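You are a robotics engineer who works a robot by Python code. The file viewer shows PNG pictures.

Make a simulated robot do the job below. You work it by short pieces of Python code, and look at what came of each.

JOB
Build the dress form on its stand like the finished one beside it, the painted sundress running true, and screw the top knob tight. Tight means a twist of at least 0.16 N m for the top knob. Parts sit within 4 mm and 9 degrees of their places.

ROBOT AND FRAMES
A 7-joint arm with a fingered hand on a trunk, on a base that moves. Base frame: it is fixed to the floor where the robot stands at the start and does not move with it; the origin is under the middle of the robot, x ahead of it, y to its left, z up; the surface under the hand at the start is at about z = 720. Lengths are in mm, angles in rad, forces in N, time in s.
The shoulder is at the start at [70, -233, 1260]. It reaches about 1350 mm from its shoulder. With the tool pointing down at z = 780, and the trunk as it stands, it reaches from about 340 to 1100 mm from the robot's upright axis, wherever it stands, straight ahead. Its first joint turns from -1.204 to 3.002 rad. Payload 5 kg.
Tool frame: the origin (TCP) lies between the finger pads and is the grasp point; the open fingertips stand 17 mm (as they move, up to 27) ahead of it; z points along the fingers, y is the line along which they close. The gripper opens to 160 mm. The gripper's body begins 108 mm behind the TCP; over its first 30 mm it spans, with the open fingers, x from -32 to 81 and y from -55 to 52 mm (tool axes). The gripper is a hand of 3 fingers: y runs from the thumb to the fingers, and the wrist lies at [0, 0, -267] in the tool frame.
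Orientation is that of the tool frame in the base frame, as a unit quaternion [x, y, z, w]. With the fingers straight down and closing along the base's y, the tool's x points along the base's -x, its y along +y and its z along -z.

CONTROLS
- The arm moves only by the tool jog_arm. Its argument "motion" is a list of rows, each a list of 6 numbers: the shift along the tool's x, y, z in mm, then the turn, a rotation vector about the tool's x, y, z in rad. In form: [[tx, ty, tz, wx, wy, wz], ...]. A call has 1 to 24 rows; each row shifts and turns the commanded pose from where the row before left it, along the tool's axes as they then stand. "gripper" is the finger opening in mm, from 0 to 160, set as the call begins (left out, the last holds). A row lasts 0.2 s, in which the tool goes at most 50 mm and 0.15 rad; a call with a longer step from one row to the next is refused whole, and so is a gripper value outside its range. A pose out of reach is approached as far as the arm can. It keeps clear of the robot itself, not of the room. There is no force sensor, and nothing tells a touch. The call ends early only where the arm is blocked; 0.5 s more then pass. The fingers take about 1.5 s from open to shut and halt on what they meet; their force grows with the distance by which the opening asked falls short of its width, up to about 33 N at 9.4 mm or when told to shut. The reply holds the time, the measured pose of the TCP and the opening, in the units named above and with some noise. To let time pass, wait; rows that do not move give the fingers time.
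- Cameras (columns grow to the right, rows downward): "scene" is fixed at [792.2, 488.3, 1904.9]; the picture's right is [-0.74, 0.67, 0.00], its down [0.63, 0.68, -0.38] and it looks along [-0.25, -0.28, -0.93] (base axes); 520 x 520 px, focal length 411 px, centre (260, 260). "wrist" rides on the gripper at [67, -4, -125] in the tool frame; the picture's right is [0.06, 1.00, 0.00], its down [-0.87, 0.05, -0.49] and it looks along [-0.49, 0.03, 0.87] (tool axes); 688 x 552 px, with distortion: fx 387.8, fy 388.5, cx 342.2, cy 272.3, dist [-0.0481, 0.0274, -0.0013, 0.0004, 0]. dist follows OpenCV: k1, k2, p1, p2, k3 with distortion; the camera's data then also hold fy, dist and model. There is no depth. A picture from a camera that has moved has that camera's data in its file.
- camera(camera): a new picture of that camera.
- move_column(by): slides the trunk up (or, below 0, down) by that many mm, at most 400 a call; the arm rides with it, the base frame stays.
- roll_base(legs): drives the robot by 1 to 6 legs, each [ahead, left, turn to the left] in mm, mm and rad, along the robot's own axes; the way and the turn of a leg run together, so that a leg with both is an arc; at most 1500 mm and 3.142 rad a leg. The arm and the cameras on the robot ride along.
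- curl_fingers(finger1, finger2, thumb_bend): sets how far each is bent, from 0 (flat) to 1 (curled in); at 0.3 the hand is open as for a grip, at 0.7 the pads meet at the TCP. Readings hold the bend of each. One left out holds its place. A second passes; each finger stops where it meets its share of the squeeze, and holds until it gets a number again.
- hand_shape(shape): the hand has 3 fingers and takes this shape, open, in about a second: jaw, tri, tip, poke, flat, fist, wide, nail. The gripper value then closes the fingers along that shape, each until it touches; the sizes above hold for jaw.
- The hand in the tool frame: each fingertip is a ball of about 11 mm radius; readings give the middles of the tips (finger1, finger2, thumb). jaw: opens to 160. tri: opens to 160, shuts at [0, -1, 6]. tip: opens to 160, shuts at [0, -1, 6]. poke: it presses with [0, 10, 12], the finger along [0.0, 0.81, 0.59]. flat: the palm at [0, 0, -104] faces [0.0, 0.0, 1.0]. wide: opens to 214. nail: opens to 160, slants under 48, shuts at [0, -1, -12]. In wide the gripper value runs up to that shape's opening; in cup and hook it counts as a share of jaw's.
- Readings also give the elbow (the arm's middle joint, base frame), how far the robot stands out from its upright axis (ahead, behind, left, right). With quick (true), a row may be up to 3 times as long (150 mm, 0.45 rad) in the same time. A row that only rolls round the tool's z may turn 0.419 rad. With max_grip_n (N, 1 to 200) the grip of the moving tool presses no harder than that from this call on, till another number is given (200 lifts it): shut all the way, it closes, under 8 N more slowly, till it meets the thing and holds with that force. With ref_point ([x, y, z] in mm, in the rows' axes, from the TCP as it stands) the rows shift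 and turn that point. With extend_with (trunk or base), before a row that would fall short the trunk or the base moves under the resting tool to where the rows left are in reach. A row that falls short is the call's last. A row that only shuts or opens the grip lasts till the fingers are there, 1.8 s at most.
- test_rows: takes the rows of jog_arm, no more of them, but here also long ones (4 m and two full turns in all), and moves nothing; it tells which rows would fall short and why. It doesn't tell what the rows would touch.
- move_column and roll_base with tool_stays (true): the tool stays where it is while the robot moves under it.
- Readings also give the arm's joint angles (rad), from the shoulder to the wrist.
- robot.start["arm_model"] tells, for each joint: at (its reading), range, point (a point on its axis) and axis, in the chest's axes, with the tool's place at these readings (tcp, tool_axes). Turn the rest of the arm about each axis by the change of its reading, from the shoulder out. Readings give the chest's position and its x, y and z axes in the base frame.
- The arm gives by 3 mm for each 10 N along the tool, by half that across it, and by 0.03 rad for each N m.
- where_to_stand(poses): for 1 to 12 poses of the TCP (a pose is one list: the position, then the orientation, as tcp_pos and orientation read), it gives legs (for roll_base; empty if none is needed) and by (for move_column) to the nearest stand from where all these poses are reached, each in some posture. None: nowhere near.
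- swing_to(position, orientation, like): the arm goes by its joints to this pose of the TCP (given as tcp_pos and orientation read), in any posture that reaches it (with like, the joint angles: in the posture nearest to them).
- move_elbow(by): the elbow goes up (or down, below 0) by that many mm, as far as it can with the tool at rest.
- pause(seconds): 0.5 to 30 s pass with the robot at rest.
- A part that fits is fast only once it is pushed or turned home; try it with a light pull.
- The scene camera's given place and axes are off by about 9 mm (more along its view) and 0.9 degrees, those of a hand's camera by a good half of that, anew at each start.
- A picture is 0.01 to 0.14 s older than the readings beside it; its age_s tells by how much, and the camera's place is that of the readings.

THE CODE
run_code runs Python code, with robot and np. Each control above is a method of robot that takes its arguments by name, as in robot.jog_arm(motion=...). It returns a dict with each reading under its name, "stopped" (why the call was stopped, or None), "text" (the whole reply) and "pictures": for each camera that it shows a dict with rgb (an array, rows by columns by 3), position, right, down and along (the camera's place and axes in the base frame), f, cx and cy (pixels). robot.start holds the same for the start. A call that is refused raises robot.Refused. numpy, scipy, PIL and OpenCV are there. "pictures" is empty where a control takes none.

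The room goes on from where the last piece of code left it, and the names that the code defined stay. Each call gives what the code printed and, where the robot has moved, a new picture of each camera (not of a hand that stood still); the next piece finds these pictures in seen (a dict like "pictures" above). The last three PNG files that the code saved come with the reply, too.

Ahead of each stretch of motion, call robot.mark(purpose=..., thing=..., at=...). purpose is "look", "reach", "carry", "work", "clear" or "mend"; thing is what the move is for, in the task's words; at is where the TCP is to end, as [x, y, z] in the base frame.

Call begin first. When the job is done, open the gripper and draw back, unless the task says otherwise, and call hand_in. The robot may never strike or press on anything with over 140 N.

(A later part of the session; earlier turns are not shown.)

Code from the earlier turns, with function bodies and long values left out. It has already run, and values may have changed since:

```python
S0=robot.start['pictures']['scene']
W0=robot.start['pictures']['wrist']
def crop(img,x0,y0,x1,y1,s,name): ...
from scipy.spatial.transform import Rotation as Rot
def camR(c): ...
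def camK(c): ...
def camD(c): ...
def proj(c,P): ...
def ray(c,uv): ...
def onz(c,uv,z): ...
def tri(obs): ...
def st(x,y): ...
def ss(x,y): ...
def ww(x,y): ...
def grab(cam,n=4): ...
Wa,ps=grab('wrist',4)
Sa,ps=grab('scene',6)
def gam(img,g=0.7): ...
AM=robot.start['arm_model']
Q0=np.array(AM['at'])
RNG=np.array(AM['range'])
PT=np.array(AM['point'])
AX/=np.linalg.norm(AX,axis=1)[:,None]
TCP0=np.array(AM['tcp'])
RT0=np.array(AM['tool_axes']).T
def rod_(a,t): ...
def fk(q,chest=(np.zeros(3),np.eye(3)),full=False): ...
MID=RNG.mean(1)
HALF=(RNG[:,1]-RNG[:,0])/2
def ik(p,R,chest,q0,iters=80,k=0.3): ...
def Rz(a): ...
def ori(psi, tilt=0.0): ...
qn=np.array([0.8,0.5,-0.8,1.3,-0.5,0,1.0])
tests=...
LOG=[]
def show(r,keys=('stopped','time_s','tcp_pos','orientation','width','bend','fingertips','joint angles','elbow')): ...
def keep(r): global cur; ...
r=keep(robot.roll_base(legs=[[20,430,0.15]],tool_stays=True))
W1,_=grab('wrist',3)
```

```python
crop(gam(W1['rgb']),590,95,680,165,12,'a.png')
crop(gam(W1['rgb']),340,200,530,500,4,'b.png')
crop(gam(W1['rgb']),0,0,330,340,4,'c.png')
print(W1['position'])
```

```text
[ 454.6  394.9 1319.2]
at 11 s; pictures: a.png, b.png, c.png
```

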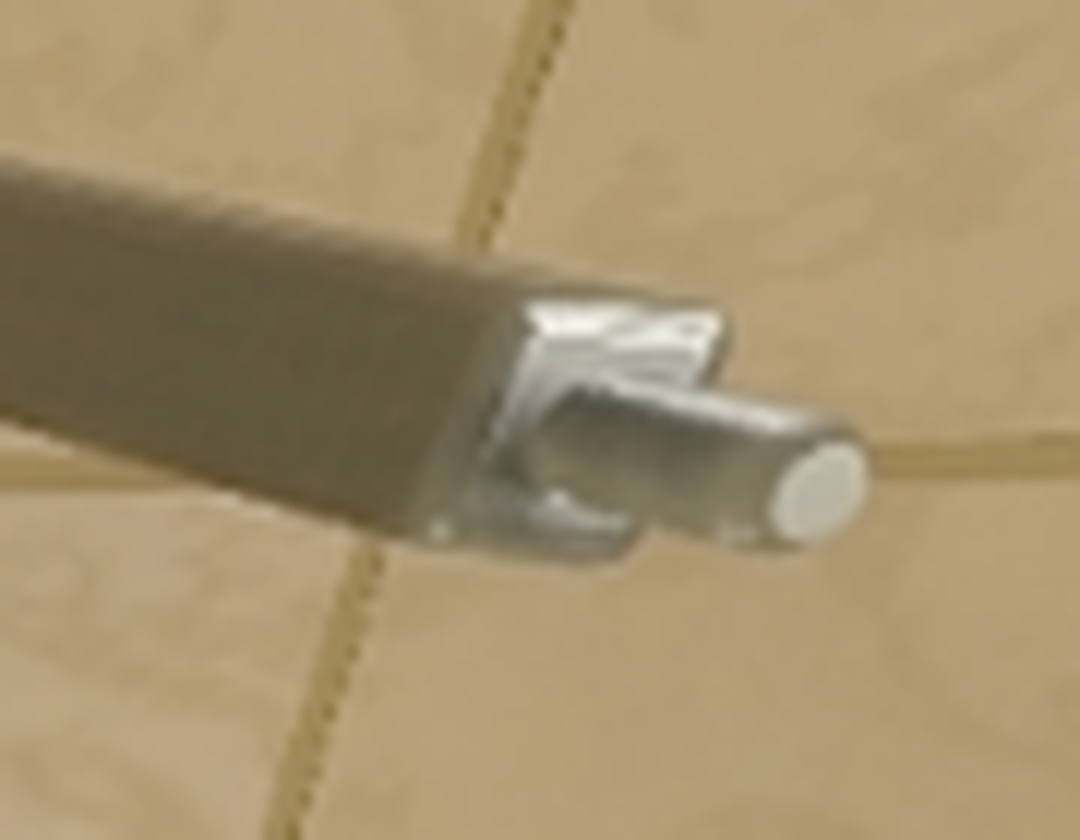

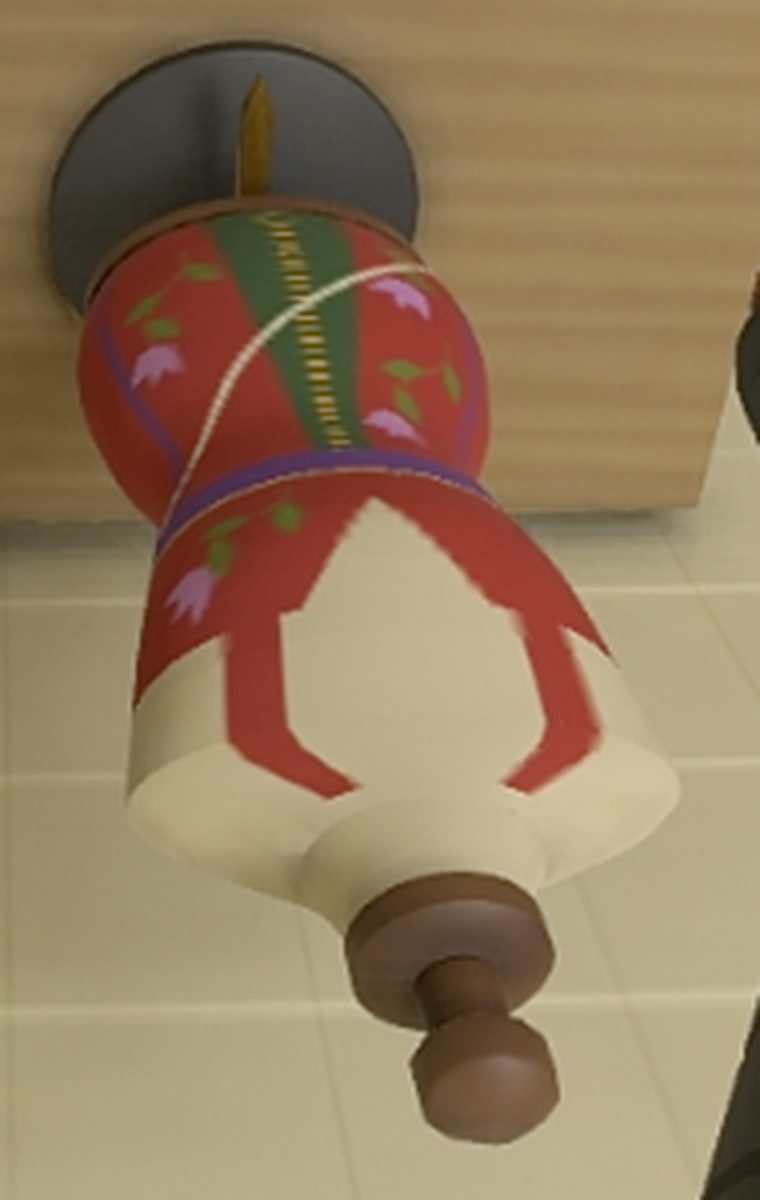

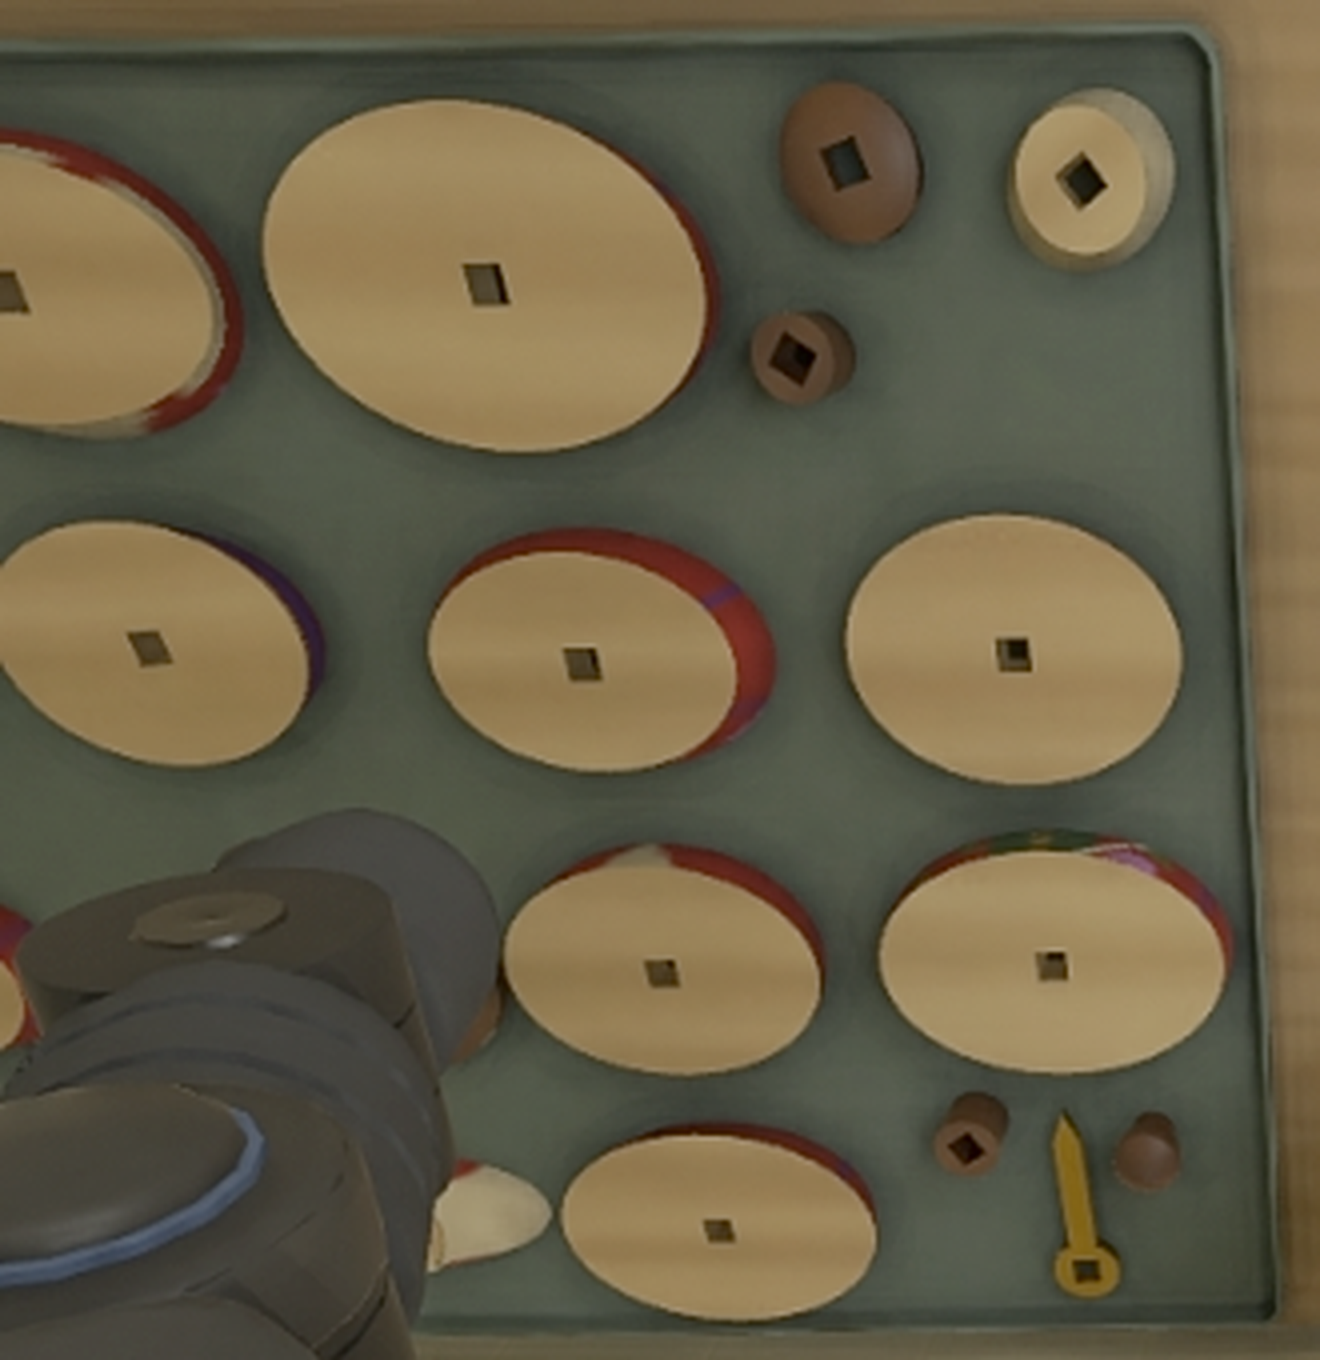

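```python
from scipy.spatial.transform import Slerp
def meas(r=None):
    r=r or cur; return np.array(r['tcp_pos'],float),Rot.from_quat(r['orientation']).as_matrix()
def chest(r=None):
    r=r or cur; A=np.array(r['chest axes']).T;u,s,vt=np.linalg.svd(A); return np.array(r['chest position'],float),u@vt
CMD=list(meas())
def rows_from(poses,start=None):
    p,R=start or CMD;rows=[]
    for p2,R2 in poses:
        rows.append([float(v) for v in np.r_[R.T@(p2-p),Rot.from_matrix(R.T@R2).as_rotvec()]]);p,R=p2,R2
    return rows
def par(R):
    # psi, tilt of an orientation of the ori() family
    y=R[:,1];psi=np.degrees(np.arctan2(y[0],-y[1]));h=np.array([np.cos(np.radians(psi)),np.sin(np.radians(psi)),0])
    return psi,np.degrees(np.arctan2(-R[:,2]@h,-R[2,2]))
def path(wps,v=48.,w=0.145,acc=0.34,blend=40.,v_end=None):
    # wps: rows of [x,y,z,psi,tilt]; corners are rounded; the speed eases in and out
    W=np.array(wps,float);sc=np.array([1,1,1,np.radians(1)*v/w,np.radians(1)*v/w])
    def ln(d): return np.maximum(np.linalg.norm(d[...,:3],axis=-1),np.linalg.norm(d[...,3:]*sc[3:],axis=-1))
    pts=[W[0]]
    for i in range(1,len(W)):
        if i<len(W)-1:
            a,b=W[i-1]-W[i],W[i+1]-W[i];bl=blend[i-1] if np.ndim(blend) else blend
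            A=W[i]+a*min(.5,bl/max(ln(a),1e-6));B=W[i]+b*min(.5,bl/max(ln(b),1e-6))
            for t in np.linspace(0,1,15): pts.append((1-t)**2*A+2*t*(1-t)*W[i]+t*t*B)
        else: pts.append(W[i])
    pts=np.array(pts);s=np.r_[0,np.cumsum(ln(np.diff(pts,axis=0))+1e-9)];L=s[-1]
    n=1
    while True:
        k=np.arange(n);sp=np.minimum(1,np.minimum((k+1)*acc,(n-k)*(v_end or acc)))*v
        if sp.sum()>=L:break
        n+=1
    ss_=np.cumsum(sp)*L/sp.sum()
    out=np.stack([np.interp(ss_,s,pts[:,j]) for j in range(5)],1)
    return out
def poses_of(P): return [(np.array(a[:3]),ori(a[3],a[4])) for a in P]
STATE=np.r_[CMD[0],180.,0.]
def test(P):
    rows=rows_from(poses_of(P))
    if len(rows)>24:
        idx=np.unique(np.round(np.linspace(0,len(P)-1,24)).astype(int));rows=rows_from(poses_of(P[idx]))
    return robot.test_rows(motion=rows)
def run(P,gripper=None,**kw):
    global CMD,STATE
    P=np.atleast_2d(P);n=len(P);nch=int(np.ceil(n/24));r=None
    for i,idx in enumerate(np.array_split(np.arange(n),nch)):
        ps=poses_of(P[idx]);rows=rows_from(ps);a=dict(kw)
        if gripper is not None and i==0:a['gripper']=float(gripper)
        r=keep(robot.jog_arm(motion=rows,**a))
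        CMD=list(ps[-1]);STATE=P[idx[-1]].copy()
        if r['stopped']: print('STOPPED',r['stopped'],r['text']);break
    p,R=meas();print('t',r['time_s'],'pos',p,'err',p-CMD[0],'rot err mrad',Rot.from_matrix(R@CMD[1].T).as_rotvec()*1000,'w',r['width'],'q',r['joint angles'],'elbow',r['elbow'])
    return r
print(par(meas()[1]))
P=path([STATE,[550,330,1000,180,35],[560,310,880,183,52]]);print(len(P))
t=test(P);print(t)
for P_ in ([560,310,880,183,52],[520,-60,900,180,42]):
    q,e,m=ik(np.array(P_[:3],float),ori(*P_[3:]),chest(),cur['joint angles'],150);print(np.round(q,2).tolist(),e,m,fk(q,chest(),True)[2][3])
```

```text
(np.float64(-179.77093177770928), np.float64(-0.11436222494837468))
9
{'stopped': None, 'text': 'would fall short: row 3, 4, 5, 6, 7, 8, 9 (row 3: joint 4 at its end (1 is at the shoulder); short by 12.0 mm and 0.035 rad; another posture of the arm reaches the last pose; with extend_with the robot looks for a place from which the rows are in reach)\nfingertips at the last pose, as now bent (base frame): [[550.0, 401.0, 866.0], [568.0, 402.0, 890.0], [568.0, 220.0, 879.0]]', 'would fall short': 'row 3, 4, 5, 6, 7, 8, 9 (row 3: joint 4 at its end (1 is at the shoulder); short by 12.0 mm and 0.035 rad; another posture of the arm reaches the last pose; with extend_with the robot looks for a place from which the rows are in reach)', 'fingertips at the last pose, as now bent (base frame)': [[550.0, 401.0, 866.0], [568.0, 402.0, 890.0], [568.0, 220.0, 879.0]], 'pictures': {}}
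[1.77, -0.4, -2.57, 2.51, -1.47, -1.2, 3.0] 437.4972306989279 0.0 [ 556.5  513.6 1459.3]
[0.4, 1.81, -1.43, 2.4, 0.25, -0.69, 0.0] 7.562574426329154e-13 0.11532700380357985 [ 143.  -350.6 1477.4]
at 11 s; pictures: scene, wrist
```

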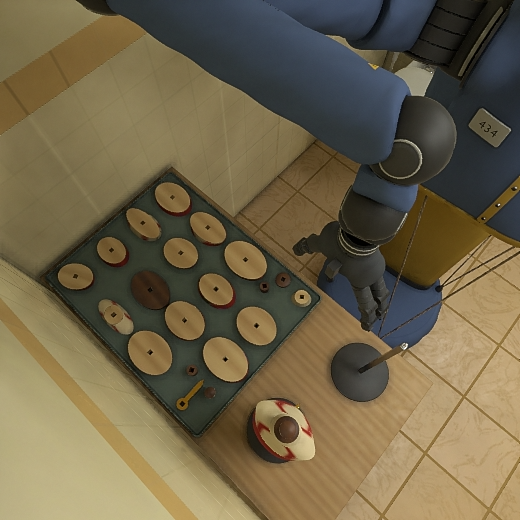

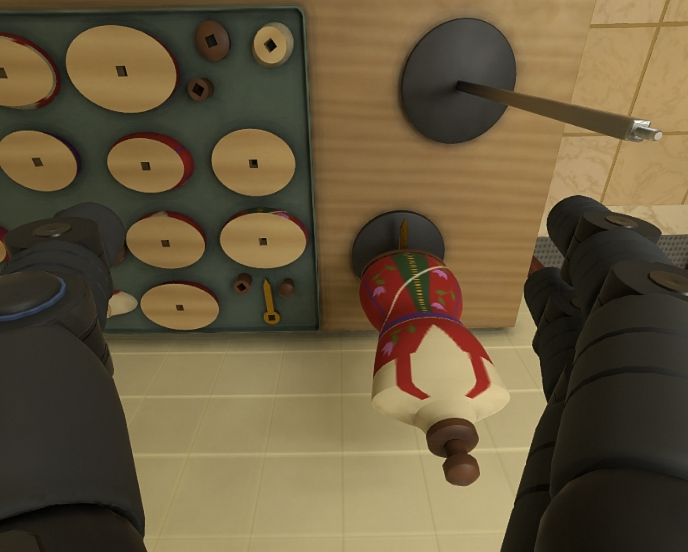

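```python
def ik_el(p,R,ch,q0,ez,iters=40):
    # IK with the elbow's height as the seventh condition, no limits
    q=np.array(q0,float)
    for it in range(iters):
        pp,RR,pts,axs=fk(q,ch,True);E=pts[3]
        e=np.r_[(p-pp)/400,Rot.from_matrix(R@RR.T).as_rotvec(),(ez-E[2])/400]
        Je=np.cross(axs,E-pts)[:,2]/400;Je[3:]=0
        J=np.r_[np.cross(axs,pp-pts).T/400,axs.T,Je[None]]
        dq=J.T@np.linalg.solve(J@J.T+1e-4*np.eye(7),e);m=np.abs(dq).max()
        if m>.3:dq*=.3/m
        q+=dq
        if np.abs(e).max()<1e-4:break
    return q,np.abs(e).max(),fk(q,ch,True)[2][3]
def scan(P_,ch=None,ezs=range(1600,900,-75)):
    ch=ch or chest();print(P_)
    q=np.array([1.,0.8,-1.2,1.8,-0.7,0,0.]);q[6]=np.radians((P_[3]+60+180)%360-180)*-1
    for ez in ezs:
        q2,e,E=ik_el(np.array(P_[:3],float),ori(*P_[3:]),ch,q,ez)
        if e<1e-3:
            q=q2.copy();q2[6]=(q2[6]+np.pi)%(2*np.pi)-np.pi
            print('   ',E,np.round(q2,2).tolist(),'margin %.2f'%np.min(np.minimum(q2-RNG[:,0],RNG[:,1]-q2)))
for P_ in ([523,399,1196,180,0],[482,557,1110,-85,18],[482,557,730,-85,18],[600,300,860,183,45],[560,-40,900,180,40],[530,-210,730,95,18],[930,-210,730,95,18],[750,280,730,-85,18],[500,100,730,-85,18]): scan(P_)
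```

```text
[523, 399, 1196, 180, 0]
    [ 559.9  -28.6 1600. ] [2.04, 0.62, -1.7, 2.35, -1.41, 0.38, 1.88] margin 0.06
    [ 589.   -24.5 1525. ] [1.86, 0.63, -1.47, 2.34, -1.6, 0.35, 1.87] margin -0.14
    [ 611.4   -6.4 1450. ] [1.68, 0.59, -1.25, 2.34, -1.8, 0.33, 1.87] margin -0.33
    [ 626.8   26.4 1375. ] [1.51, 0.53, -1.03, 2.33, -1.99, 0.3, 1.87] margin -0.53
    [ 633.9   76.8 1300. ] [1.35, 0.42, -0.82, 2.33, -2.21, 0.27, 1.88] margin -0.74
    [ 628.8  153.4 1225. ] [1.21, 0.27, -0.61, 2.32, -2.46, 0.24, 1.9] margin -1.00
    [ 594.1  294.7 1150. ] [1.07, -0.0, -0.34, 2.31, -2.85, 0.21, 1.95] margin -1.38
[482, 557, 1110, -85, 18]
    [ 593.7   58.5 1600. ] [2.02, 0.46, -1.92, 2.35, -0.9, 0.07, 0.39] margin 0.16
    [ 615.    44.1 1525. ] [1.85, 0.5, -1.73, 2.35, -1.09, 0.05, 0.37] margin 0.16
    [ 628.5   42.4 1450. ] [1.69, 0.5, -1.54, 2.35, -1.27, 0.03, 0.36] margin 0.17
    [ 634.7   52.5 1375. ] [1.53, 0.49, -1.35, 2.34, -1.45, 0.01, 0.35] margin 0.02
    [ 633.4   74.9 1300. ] [1.37, 0.44, -1.16, 2.34, -1.64, -0.01, 0.35] margin -0.17
    [ 623.4  111.9 1225. ] [1.22, 0.36, -0.97, 2.33, -1.84, -0.04, 0.34] margin -0.37
    [ 601.2  168.9 1150. ] [1.08, 0.24, -0.78, 2.32, -2.07, -0.07, 0.35] margin -0.60
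    [ 556.   264.3 1075. ] [0.92, 0.05, -0.56, 2.31, -2.38, -0.12, 0.37] margin -0.92
[482, 557, 730, -85, 18]
    [ 642.5  305.7 1450. ] [1.74, -0.01, -2.71, 2.04, -0.12, -0.33, 0.18] margin -0.14
    [ 655.   187.2 1375. ] [1.6, 0.22, -2.45, 2.04, -0.41, -0.36, 0.04] margin 0.11
    [ 640.9  112.2 1300. ] [1.45, 0.36, -2.22, 2.03, -0.63, -0.4, -0.06] margin 0.34
    [ 612.2   61.4 1225. ] [1.28, 0.46, -1.99, 2.02, -0.83, -0.45, -0.14] margin 0.49
    [ 572.1   29.8 1150. ] [1.1, 0.51, -1.75, 2.01, -1.01, -0.51, -0.21] margin 0.46
    [ 521.3   16.7 1075. ] [0.9, 0.53, -1.48, 2.0, -1.2, -0.58, -0.28] margin 0.27
    [ 458.9   24.9 1000. ] [0.69, 0.49, -1.2, 1.98, -1.4, -0.67, -0.34] margin 0.06
    [380.6  64.9 925. ] [0.47, 0.38, -0.9, 1.95, -1.66, -0.79, -0.38] margin -0.19
[600, 300, 860, 183, 45]
    [ 648.2  268.4 1450. ] [1.74, 0.06, -2.78, 2.36, -1.22, -1.22, 2.58] margin -0.22
    [ 647.8  111.6 1375. ] [1.6, 0.35, -2.5, 2.36, -1.52, -1.26, 2.46] margin -0.06
    [ 620.3   28.6 1300. ] [1.44, 0.52, -2.26, 2.35, -1.76, -1.3, 2.42] margin -0.29
    [ 584.   -17.4 1225. ] [1.26, 0.61, -2.02, 2.34, -2.02, -1.32, 2.46] margin -0.56
    [ 544.6  -32.8 1150. ] [1.07, 0.63, -1.81, 2.33, -2.38, -1.35, 2.64] margin -0.92
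    [ 497.6  -30.6 1075. ] [0.87, 0.61, -1.7, 2.32, -3.01, -1.36, -3.1] margin -1.55
    [ 384.7  -81.  1000. ] [0.56, 0.68, -1.5, 2.34, -4.05, -1.34, -2.23] margin -2.58
    [247.8 -76.3 925. ] [0.2, 0.62, -1.06, 2.35, -4.54, -1.29, -2.09] margin -3.07
[560, -40, 900, 180, 40]
    [ 266.  -314.8 1525. ] [2.72, 1.23, -3.8, 2.37, 0.26, -0.73, 0.23] margin -1.23
    [ 158.5 -352.7 1450. ] [3.57, 1.39, -4.43, 2.37, -0.02, -0.73, 0.18] margin -1.87
    [  84.6 -359.8 1375. ] [4.61, 1.35, -5.3, 2.37, -0.24, -0.73, 0.13] margin -2.74
    [  29.8 -349.4 1300. ] [5.08, 1.23, -5.62, 2.37, -0.43, -0.74, 0.1] margin -3.06
    [ -10.2 -325.8 1225. ] [5.31, 1.09, -5.71, 2.37, -0.62, -0.74, 0.07] margin -3.15
    [ -36.9 -290.3 1150. ] [5.48, 0.95, -5.73, 2.37, -0.8, -0.76, 0.04] margin -3.16
    [ -49.4 -242.6 1075. ] [5.61, 0.81, -5.7, 2.36, -0.99, -0.77, 0.01] margin -3.14
    [ -45.1 -180.5 1000. ] [5.75, 0.66, -5.65, 2.36, -1.21, -0.79, -0.02] margin -3.09
    [-15.4 -97.8 925. ] [5.91, 0.48, -5.57, 2.35, -1.46, -0.82, -0.05] margin -3.00
[530, -210, 730, 95, 18]
    [ 398.6 -265.4 1450. ] [1.99, 1.14, -3.03, 1.91, -0.69, -0.38, 2.24] margin -0.46
    [ 305.1 -318.1 1375. ] [1.72, 1.38, -2.52, 1.89, -0.95, -0.48, 2.11] margin 0.05
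    [ 238.7 -333.4 1300. ] [0.49, 1.44, -1.1, 1.88, -1.15, -0.58, 2.01] margin 0.32
    [ 188.6 -327.1 1225. ] [-0.12, 1.31, -0.33, 1.86, -1.33, -0.68, 1.94] margin 0.14
    [ 152.3 -303.5 1150. ] [-0.23, 1.14, -0.05, 1.84, -1.5, -0.78, 1.88] margin -0.04
    [ 130.6 -263.1 1075. ] [-0.22, 0.98, 0.12, 1.81, -1.69, -0.9, 1.85] margin -0.23
    [ 128.4 -202.9 1000. ] [-0.16, 0.79, 0.28, 1.78, -1.94, -1.04, 1.85] margin -0.47
    [ 166.2 -107.9  925. ] [-0.02, 0.58, 0.44, 1.72, -2.4, -1.22, 2.04] margin -0.94
[930, -210, 730, 95, 18]
    [ 614.3   -7.6 1375. ] [1.62, 0.54, -3.06, 0.98, -0.43, 0.44, 2.43] margin -0.49
    [ 558.9  -99.5 1300. ] [1.42, 0.77, -2.2, 0.84, -1.0, 0.07, 1.85] margin 0.36
    [ 522.6 -121.4 1225. ] [1.16, 0.82, -1.48, 0.75, -1.21, -0.35, 1.54] margin 0.26
    [ 492.4 -113.4 1150. ] [0.91, 0.77, -0.76, 0.71, -1.28, -0.83, 1.26] margin 0.19
    [ 463.7  -81.4 1075. ] [0.72, 0.66, -0.15, 0.77, -1.17, -1.27, 0.91] margin 0.30
    [ 425.8  -31.2 1000. ] [0.57, 0.52, 0.17, 0.96, -0.59, -1.52, 0.23] margin 0.48
[750, 280, 730, -85, 18]
    [ 620.1   16.7 1450. ] [1.77, 0.51, -2.78, 1.68, -0.17, 0.19, -0.37] margin -0.21
    [ 581.   -76.3 1375. ] [1.6, 0.72, -2.38, 1.66, -0.53, 0.13, -0.58] margin 0.19
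    [ 544.3 -120.9 1300. ] [1.39, 0.82, -2.0, 1.64, -0.78, 0.05, -0.72] margin 0.56
    [ 508.5 -139.2 1225. ] [1.15, 0.86, -1.62, 1.61, -1.0, -0.06, -0.84] margin 0.47
    [ 473.4 -136.  1150. ] [0.91, 0.84, -1.23, 1.59, -1.19, -0.18, -0.93] margin 0.27
    [ 439.3 -110.6 1075. ] [0.7, 0.75, -0.86, 1.55, -1.39, -0.33, -1.01] margin 0.08
    [ 407.5  -55.3 1000. ] [0.54, 0.6, -0.51, 1.51, -1.62, -0.53, -1.08] margin -0.15
    [386.7  78.5 925. ] [0.46, 0.31, -0.03, 1.42, -2.03, -0.89, -1.06] margin -0.56
[500, 100, 730, -85, 18]
    [ 474.4 -205.9 1450. ] [1.88, 0.97, -2.99, 2.09, -0.2, -0.09, -0.77] margin -0.42
    [ 379.1 -281.4 1375. ] [1.66, 1.23, -2.54, 2.08, -0.53, -0.12, -0.88] margin 0.02
    [ 307.9 -309.6 1300. ] [1.05, 1.35, -1.77, 2.07, -0.78, -0.17, -0.96] margin 0.44
    [ 249.8 -312.2 1225. ] [0.32, 1.3, -0.9, 2.06, -1.0, -0.22, -1.02] margin 0.45
    [ 202.  -295.1 1150. ] [-0.0, 1.16, -0.43, 2.05, -1.21, -0.29, -1.07] margin 0.26
    [ 164.4 -259.1 1075. ] [-0.11, 1.0, -0.17, 2.03, -1.42, -0.36, -1.11] margin 0.05
    [ 138.7 -201.8 1000. ] [-0.14, 0.81, 0.02, 2.01, -1.64, -0.45, -1.14] margin -0.18
    [ 131.2 -114.2  925. ] [-0.1, 0.59, 0.21, 1.98, -1.93, -0.57, -1.14] margin -0.46
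at 11 s; pictures: none, as the robot has not moved
```

```python
print(onz(S0,[(240,213),(280,176),(315,142)],0))
def feas(P_,ch):
    out=[];q=np.array([1.2,0.8,-1.7,1.8,-0.7,0,0.]);q[6]=np.radians((P_[3]+60+180)%360-180)*-1
    z0=ch[0][2]
    for seq in (np.arange(z0-60,z0+260,40),np.arange(z0-100,z0-420,-40)):
        qq=q.copy()
        for ez in seq:
            q2,e,E=ik_el(np.array(P_[:3],float),ori(*P_[3:]),ch,qq,ez,25)
            if e<1e-3:
                qq=q2.copy();q2=q2.copy();q2[6]=(q2[6]+np.pi)%(2*np.pi)-np.pi
                out.append((np.min(np.minimum(q2-RNG[:,0],RNG[:,1]-q2)),E))
    return out
T={'top':[482,557,1110,-85,18],'low':[482,557,730,-85,18],'knob':[482,572,1110,180,0],'lookA':[640,300,880,183,35],'lookB':[600,-40,900,180,35],'nearR':[530,-210,730,95,18],'farR':[930,-210,730,95,18],'farRv':[930,-210,730,-85,0],'12+':[613,271,730,95,18],'neck':[450,298,730,-85,18]}
for bx,by,h,dz in [(-15,430,.15,130),(-15,520,.15,130),(-60,520,.15,130),(-15,520,0,130),(-15,520,.15,30),(-15,520,.15,230),(-60,540,0,60)]:
    ch=(np.array([bx+8,by-4,1259.+dz]),Rz(h));s=[]
    for n,P_ in T.items():
        o=feas(P_,ch);ok=[a for a in o if a[0]>0]
        s.append('%s %.2f/%s'%(n,max([a[0] for a in o]) if o else -9,int(min(a[1][1] for a in ok)) if ok else '-'))
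    print((bx,by,h,dz),' | '.join(s))
```

```text
[[ 169.8 -347.6    0. ]
 [-141.8 -371.7    0. ]
 [-443.5 -402.2   -0. ]]
(-15, 430, 0.15, 130) top 0.17/41 | low 0.50/16 | knob 0.27/177 | lookA 0.21/-131 | lookB 0.23/-349 | nearR 0.39/-331 | farR 0.50/-119 | farRv 0.39/-100 | 12+ 0.00/-4 | neck 0.31/-225
(-15, 520, 0.15, 130) top 0.07/29 | low 0.42/16 | knob 0.16/172 | lookA 0.19/-151 | lookB 0.34/-255 | nearR 0.45/-252 | farR 0.62/-24 | farRv 0.14/13 | 12+ 0.12/-1 | neck 0.32/-191
(-60, 520, 0.15, 130) top 0.16/21 | low 0.49/21 | knob 0.25/158 | lookA 0.27/-146 | lookB 0.40/-258 | nearR 0.44/-243 | farR 0.00/84 | farRv -9.00/- | 12+ 0.17/6 | neck 0.40/-180
(-15, 520, 0, 130) top 0.15/23 | low 0.49/18 | knob 0.24/161 | lookA 0.25/-148 | lookB 0.38/-277 | nearR 0.44/-256 | farR 0.17/41 | farRv 0.33/7 | 12+ 0.14/2 | neck 0.37/-188
(-15, 520, 0.15, 30) top 0.08/19 | low 0.28/20 | knob 0.05/156 | lookA 0.07/-139 | lookB 0.25/-254 | nearR 0.17/-261 | farR 0.41/-65 | farRv 0.25/-26 | 12+ 0.04/5 | neck 0.17/-204
(-15, 520, 0.15, 230) top 0.10/32 | low 0.59/21 | knob 0.19/184 | lookA 0.32/-159 | lookB 0.46/-258 | nearR 0.65/-236 | farR 0.06/97 | farRv -9.00/- | 12+ 0.20/9 | neck 0.50/-169
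(-60, 540, 0, 60) top 0.23/16 | low 0.45/22 | knob 0.11/144 | lookA 0.26/-137 | lookB 0.41/-259 | nearR 0.35/-237 | farR -0.31/- | farRv -9.00/- | 12+ 0.18/15 | neck 0.35/-178
at 11 s; pictures: none, as the robot has not moved
```

```python
robot.mark(purpose='look',thing='rod of the stand',at=[510,490,1196])
r=keep(robot.roll_base(legs=[[4,92,0]]));print(r['text'])
W2,_=grab('wrist',3);W2['reading']=cur
CMD=list(meas());STATE=np.r_[CMD[0],par(CMD[1])[0]%360,par(CMD[1])[1]];print(STATE)
for tgt in ([640,300,880,183,35],[620,290,850,183,40],[640,270,830,185,45]):
    P=path([STATE,[600,380,1150,180,10],tgt],blend=100);print(tgt,len(P),test(P)['text'])
```

```text
time_s: 12.7
tcp_pos: [511.9, 492.9, 1196.8]
orientation: [-0.001, 1.0, -0.001, 0.0]
width: 159.7
shape: jaw
bend: [0.3, 0.3, 0.3]
fingertips: [[14.7, 90.7, 5.3], [-16.0, 90.2, 7.0], [0.2, -91.8, 4.5]]
joint angles: [1.993, 0.63, -1.63, 2.361, -1.461, 0.372, 1.888]
elbow: [555.2, 67.6, 1585.0]
trunk travel left (down, up): [-781.0, 159.0]
robot x, y, heading: [-21.8, 518.5, 0.156]
stands out: [605.0, 280.0, 280.0, 617.0]
chest position: [-15.9, 516.8, 1390.2]
chest axes: [[0.9888, 0.1494, -0.0042], [-0.1494, 0.9888, 0.002], [0.0044, -0.0013, 1.0]]
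[ 511.9  492.9 1196.8  180.1   -0. ]
[640, 300, 880, 183, 35] 11 every row is in reach
fingertips at the last pose, as now bent (base frame): [[627.0, 390.0, 867.0], [651.0, 391.0, 884.0], [648.0, 209.0, 876.0]]
[620, 290, 850, 183, 40] 12 every row is in reach
fingertips at the last pose, as now bent (base frame): [[608.0, 380.0, 836.0], [631.0, 381.0, 855.0], [628.0, 199.0, 846.0]]
[640, 270, 830, 185, 45] 12 every row is in reach
fingertips at the last pose, as now bent (base frame): [[626.0, 360.0, 816.0], [647.0, 361.0, 837.0], [652.0, 179.0, 826.0]]
at 13 s; pictures: scene, wrist
```

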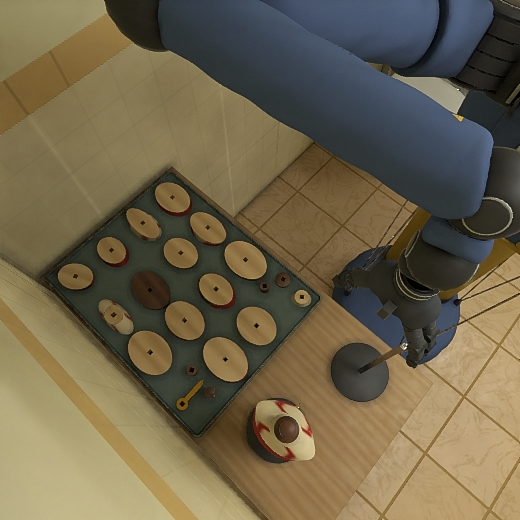

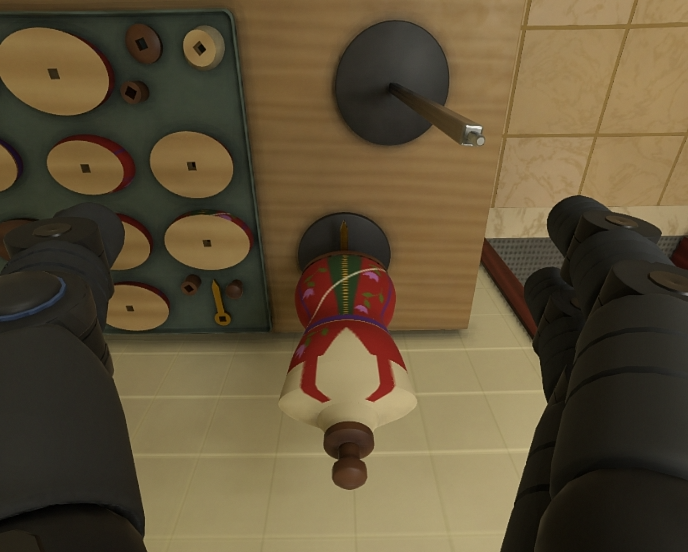

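```python
tgt=[610,320,850,197,38]
P=path([STATE,[580,370,1160,183,8],tgt],blend=100);t=test(P);print(t['text'])
if 'every row' in t['text']:
    robot.mark(purpose='look',thing='foot of the finished dress form and painted rims of the slices',at=tgt[:3])
    r=run(P)
    W3,_=grab('wrist',4);W3['reading']=cur
    crop(np.ascontiguousarray(gam(W3['rgb'])[::-1,::-1]),0,0,688,552,2,'a.png')
```

```text
every row is in reach
fingertips at the last pose, as now bent (base frame): [[576.0, 404.0, 837.0], [599.0, 411.0, 855.0], [640.0, 234.0, 846.0]]
t 16.1 pos [609.7 320.7 850.6] err [-0.3  0.7  0.6] rot err mrad [ 3.7  2.4 -0.1] w 159.7 q [1.393, 1.173, -2.129, 2.34, -0.328, -0.951, 0.382] elbow [395.2, -166.7, 1323.6]
at 16 s; pictures: scene, wrist, a.png
```

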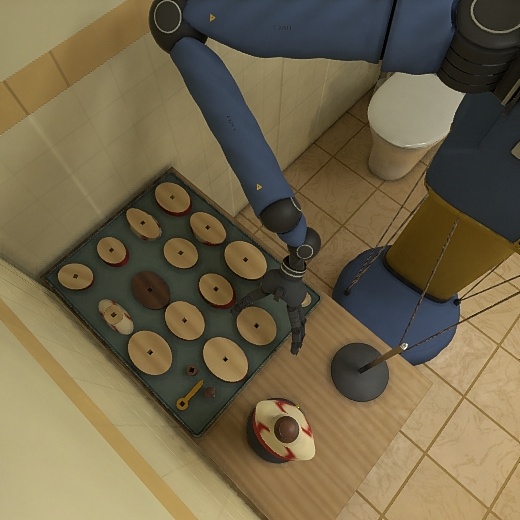

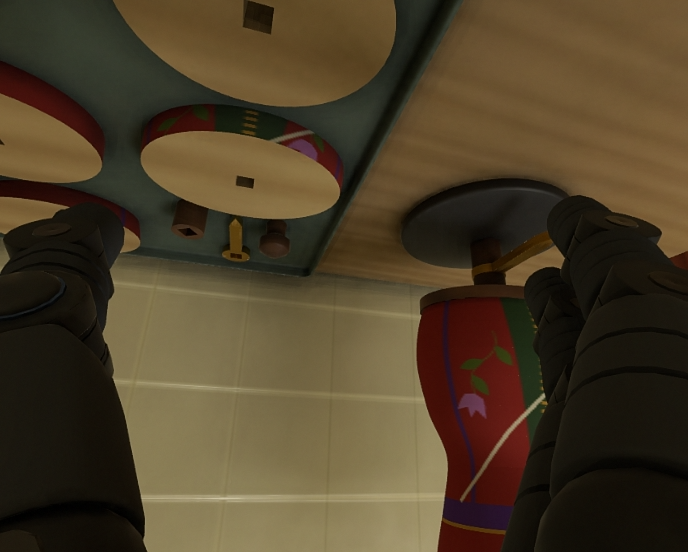

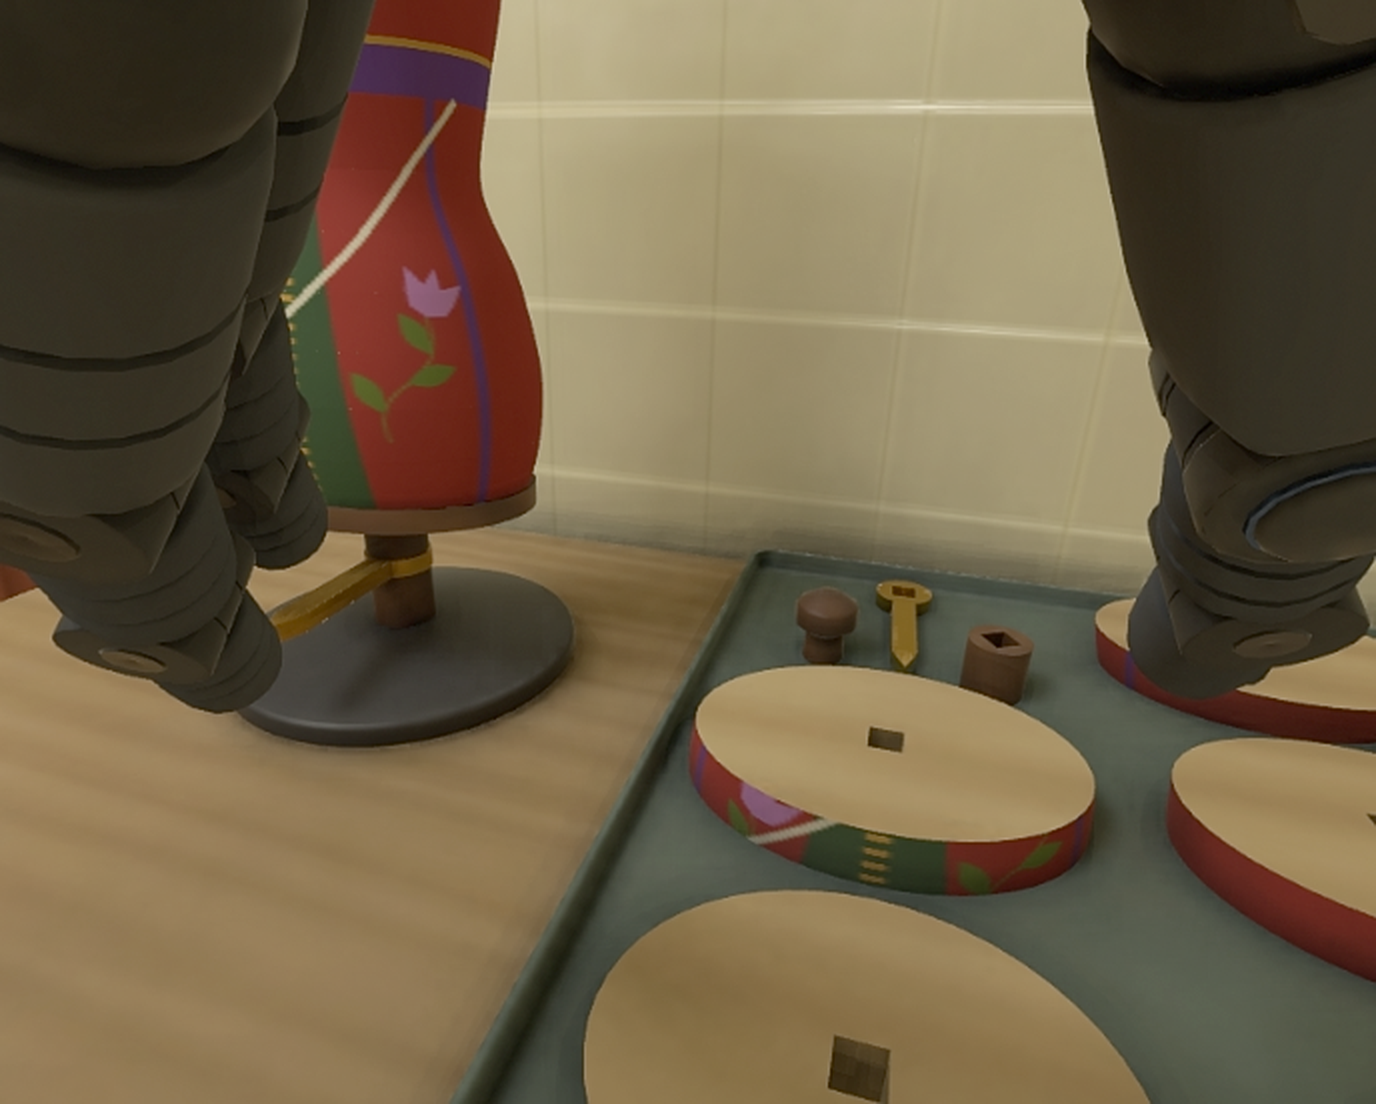

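```python
tgt=[515,-110,860,172,28]
P=path([STATE,[540,100,880,185,32],tgt],blend=150);t=test(P);print(t['text'])
if 'every row' in t['text']:
    robot.mark(purpose='look',thing='painted rims of the slices',at=tgt[:3])
    r=run(P)
    W4,_=grab('wrist',4);W4['reading']=cur
    crop(np.ascontiguousarray(gam(W4['rgb'])[::-1,::-1]),0,0,688,552,2,'a.png')
```

```text
every row is in reach
fingertips at the last pose, as now bent (base frame): [[518.0, -19.0, 847.0], [544.0, -23.0, 861.0], [506.0, -201.0, 854.0]]
t 19.0 pos [ 515.7 -109.8  857. ] err [ 0.7  0.2 -3. ] rot err mrad [ 5.  -4.   2.6] w 159.7 q [1.457, 1.901, -2.051, 2.159, -0.552, -0.463, 0.276] elbow [12.9, -261.2, 1392.8]
at 19 s; pictures: scene, wrist, a.png
```

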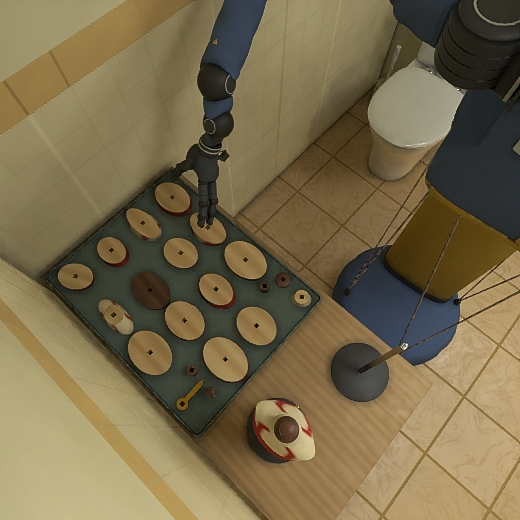

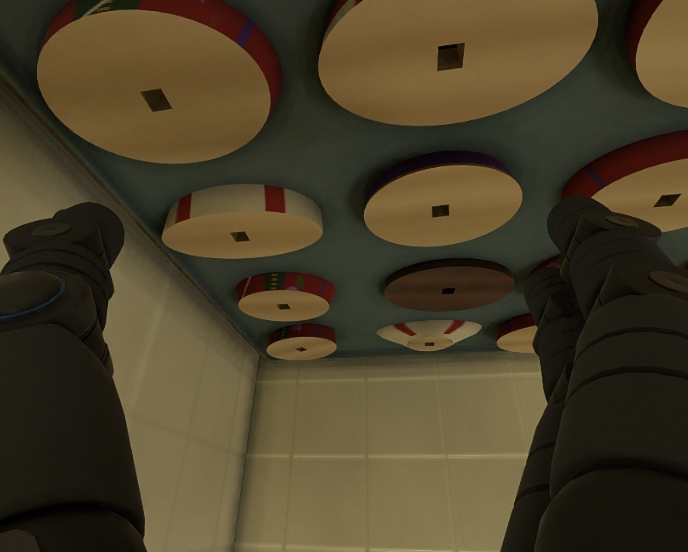

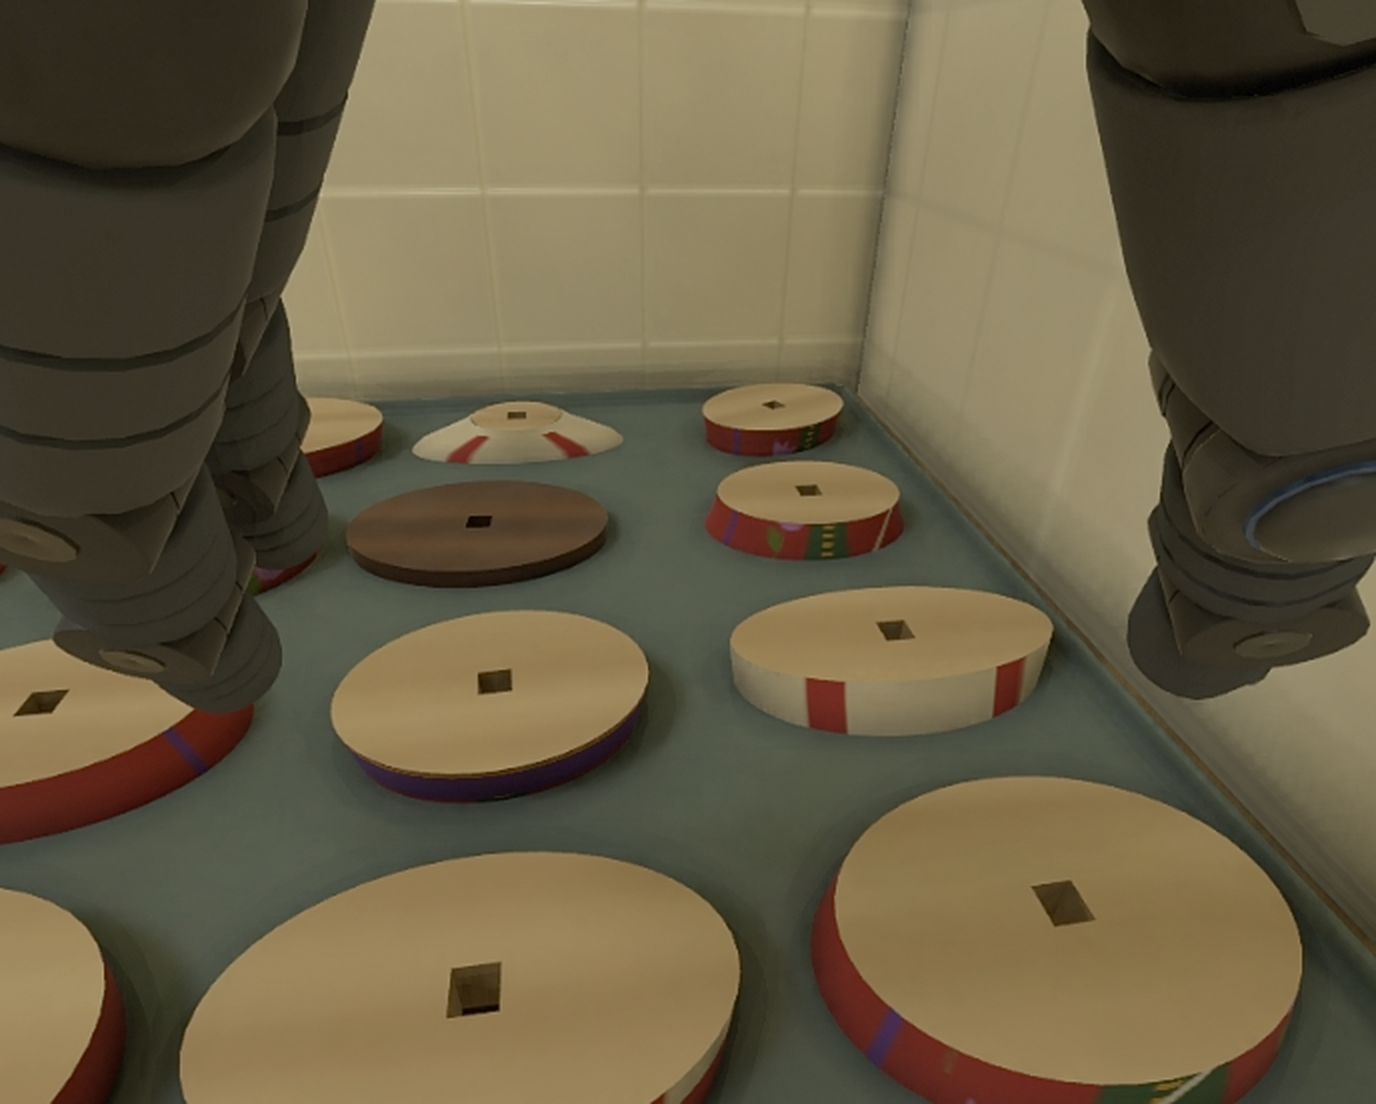

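```python
W0['reading']=robot.start
def toolcam(c):
    p,R=meas(c['reading']);return R.T@(c['position']-p),camR(c)@R
for c in (W0,W1,W2,W3,W4):
    t,Rc=toolcam(c);print(np.round(t,2).tolist(),np.round(Rc,4).tolist())
crop(gam(W2['rgb']),0,0,300,340,4,'a.png')
crop(gam(W2['rgb']),430,100,510,170,12,'b.png')
crop(np.ascontiguousarray(gam(W4['rgb'])[::-1,::-1]),150,180,540,410,4,'c.png')
```

```text
[68.6, -4.8, -124.6] [[0.0624, 0.9981, 0.0018], [-0.869, 0.0552, -0.4917], [-0.4908, 0.0291, 0.8708]]
[68.46, -3.28, -123.37] [[0.0596, 0.9982, 0.0007], [-0.8684, 0.0522, -0.4931], [-0.4923, 0.0288, 0.87]]
[66.91, -5.51, -123.49] [[0.0643, 0.9979, -0.0036], [-0.869, 0.0542, -0.4918], [-0.4906, 0.0347, 0.8707]]
[66.51, -4.45, -124.01] [[0.0632, 0.998, -0.0036], [-0.8704, 0.0533, -0.4895], [-0.4883, 0.0341, 0.872]]
[66.52, -4.03, -125.88] [[0.0629, 0.998, 0.0007], [-0.8695, 0.0551, -0.4908], [-0.4899, 0.0303, 0.8713]]
at 19 s; pictures: a.png, b.png, c.png
```

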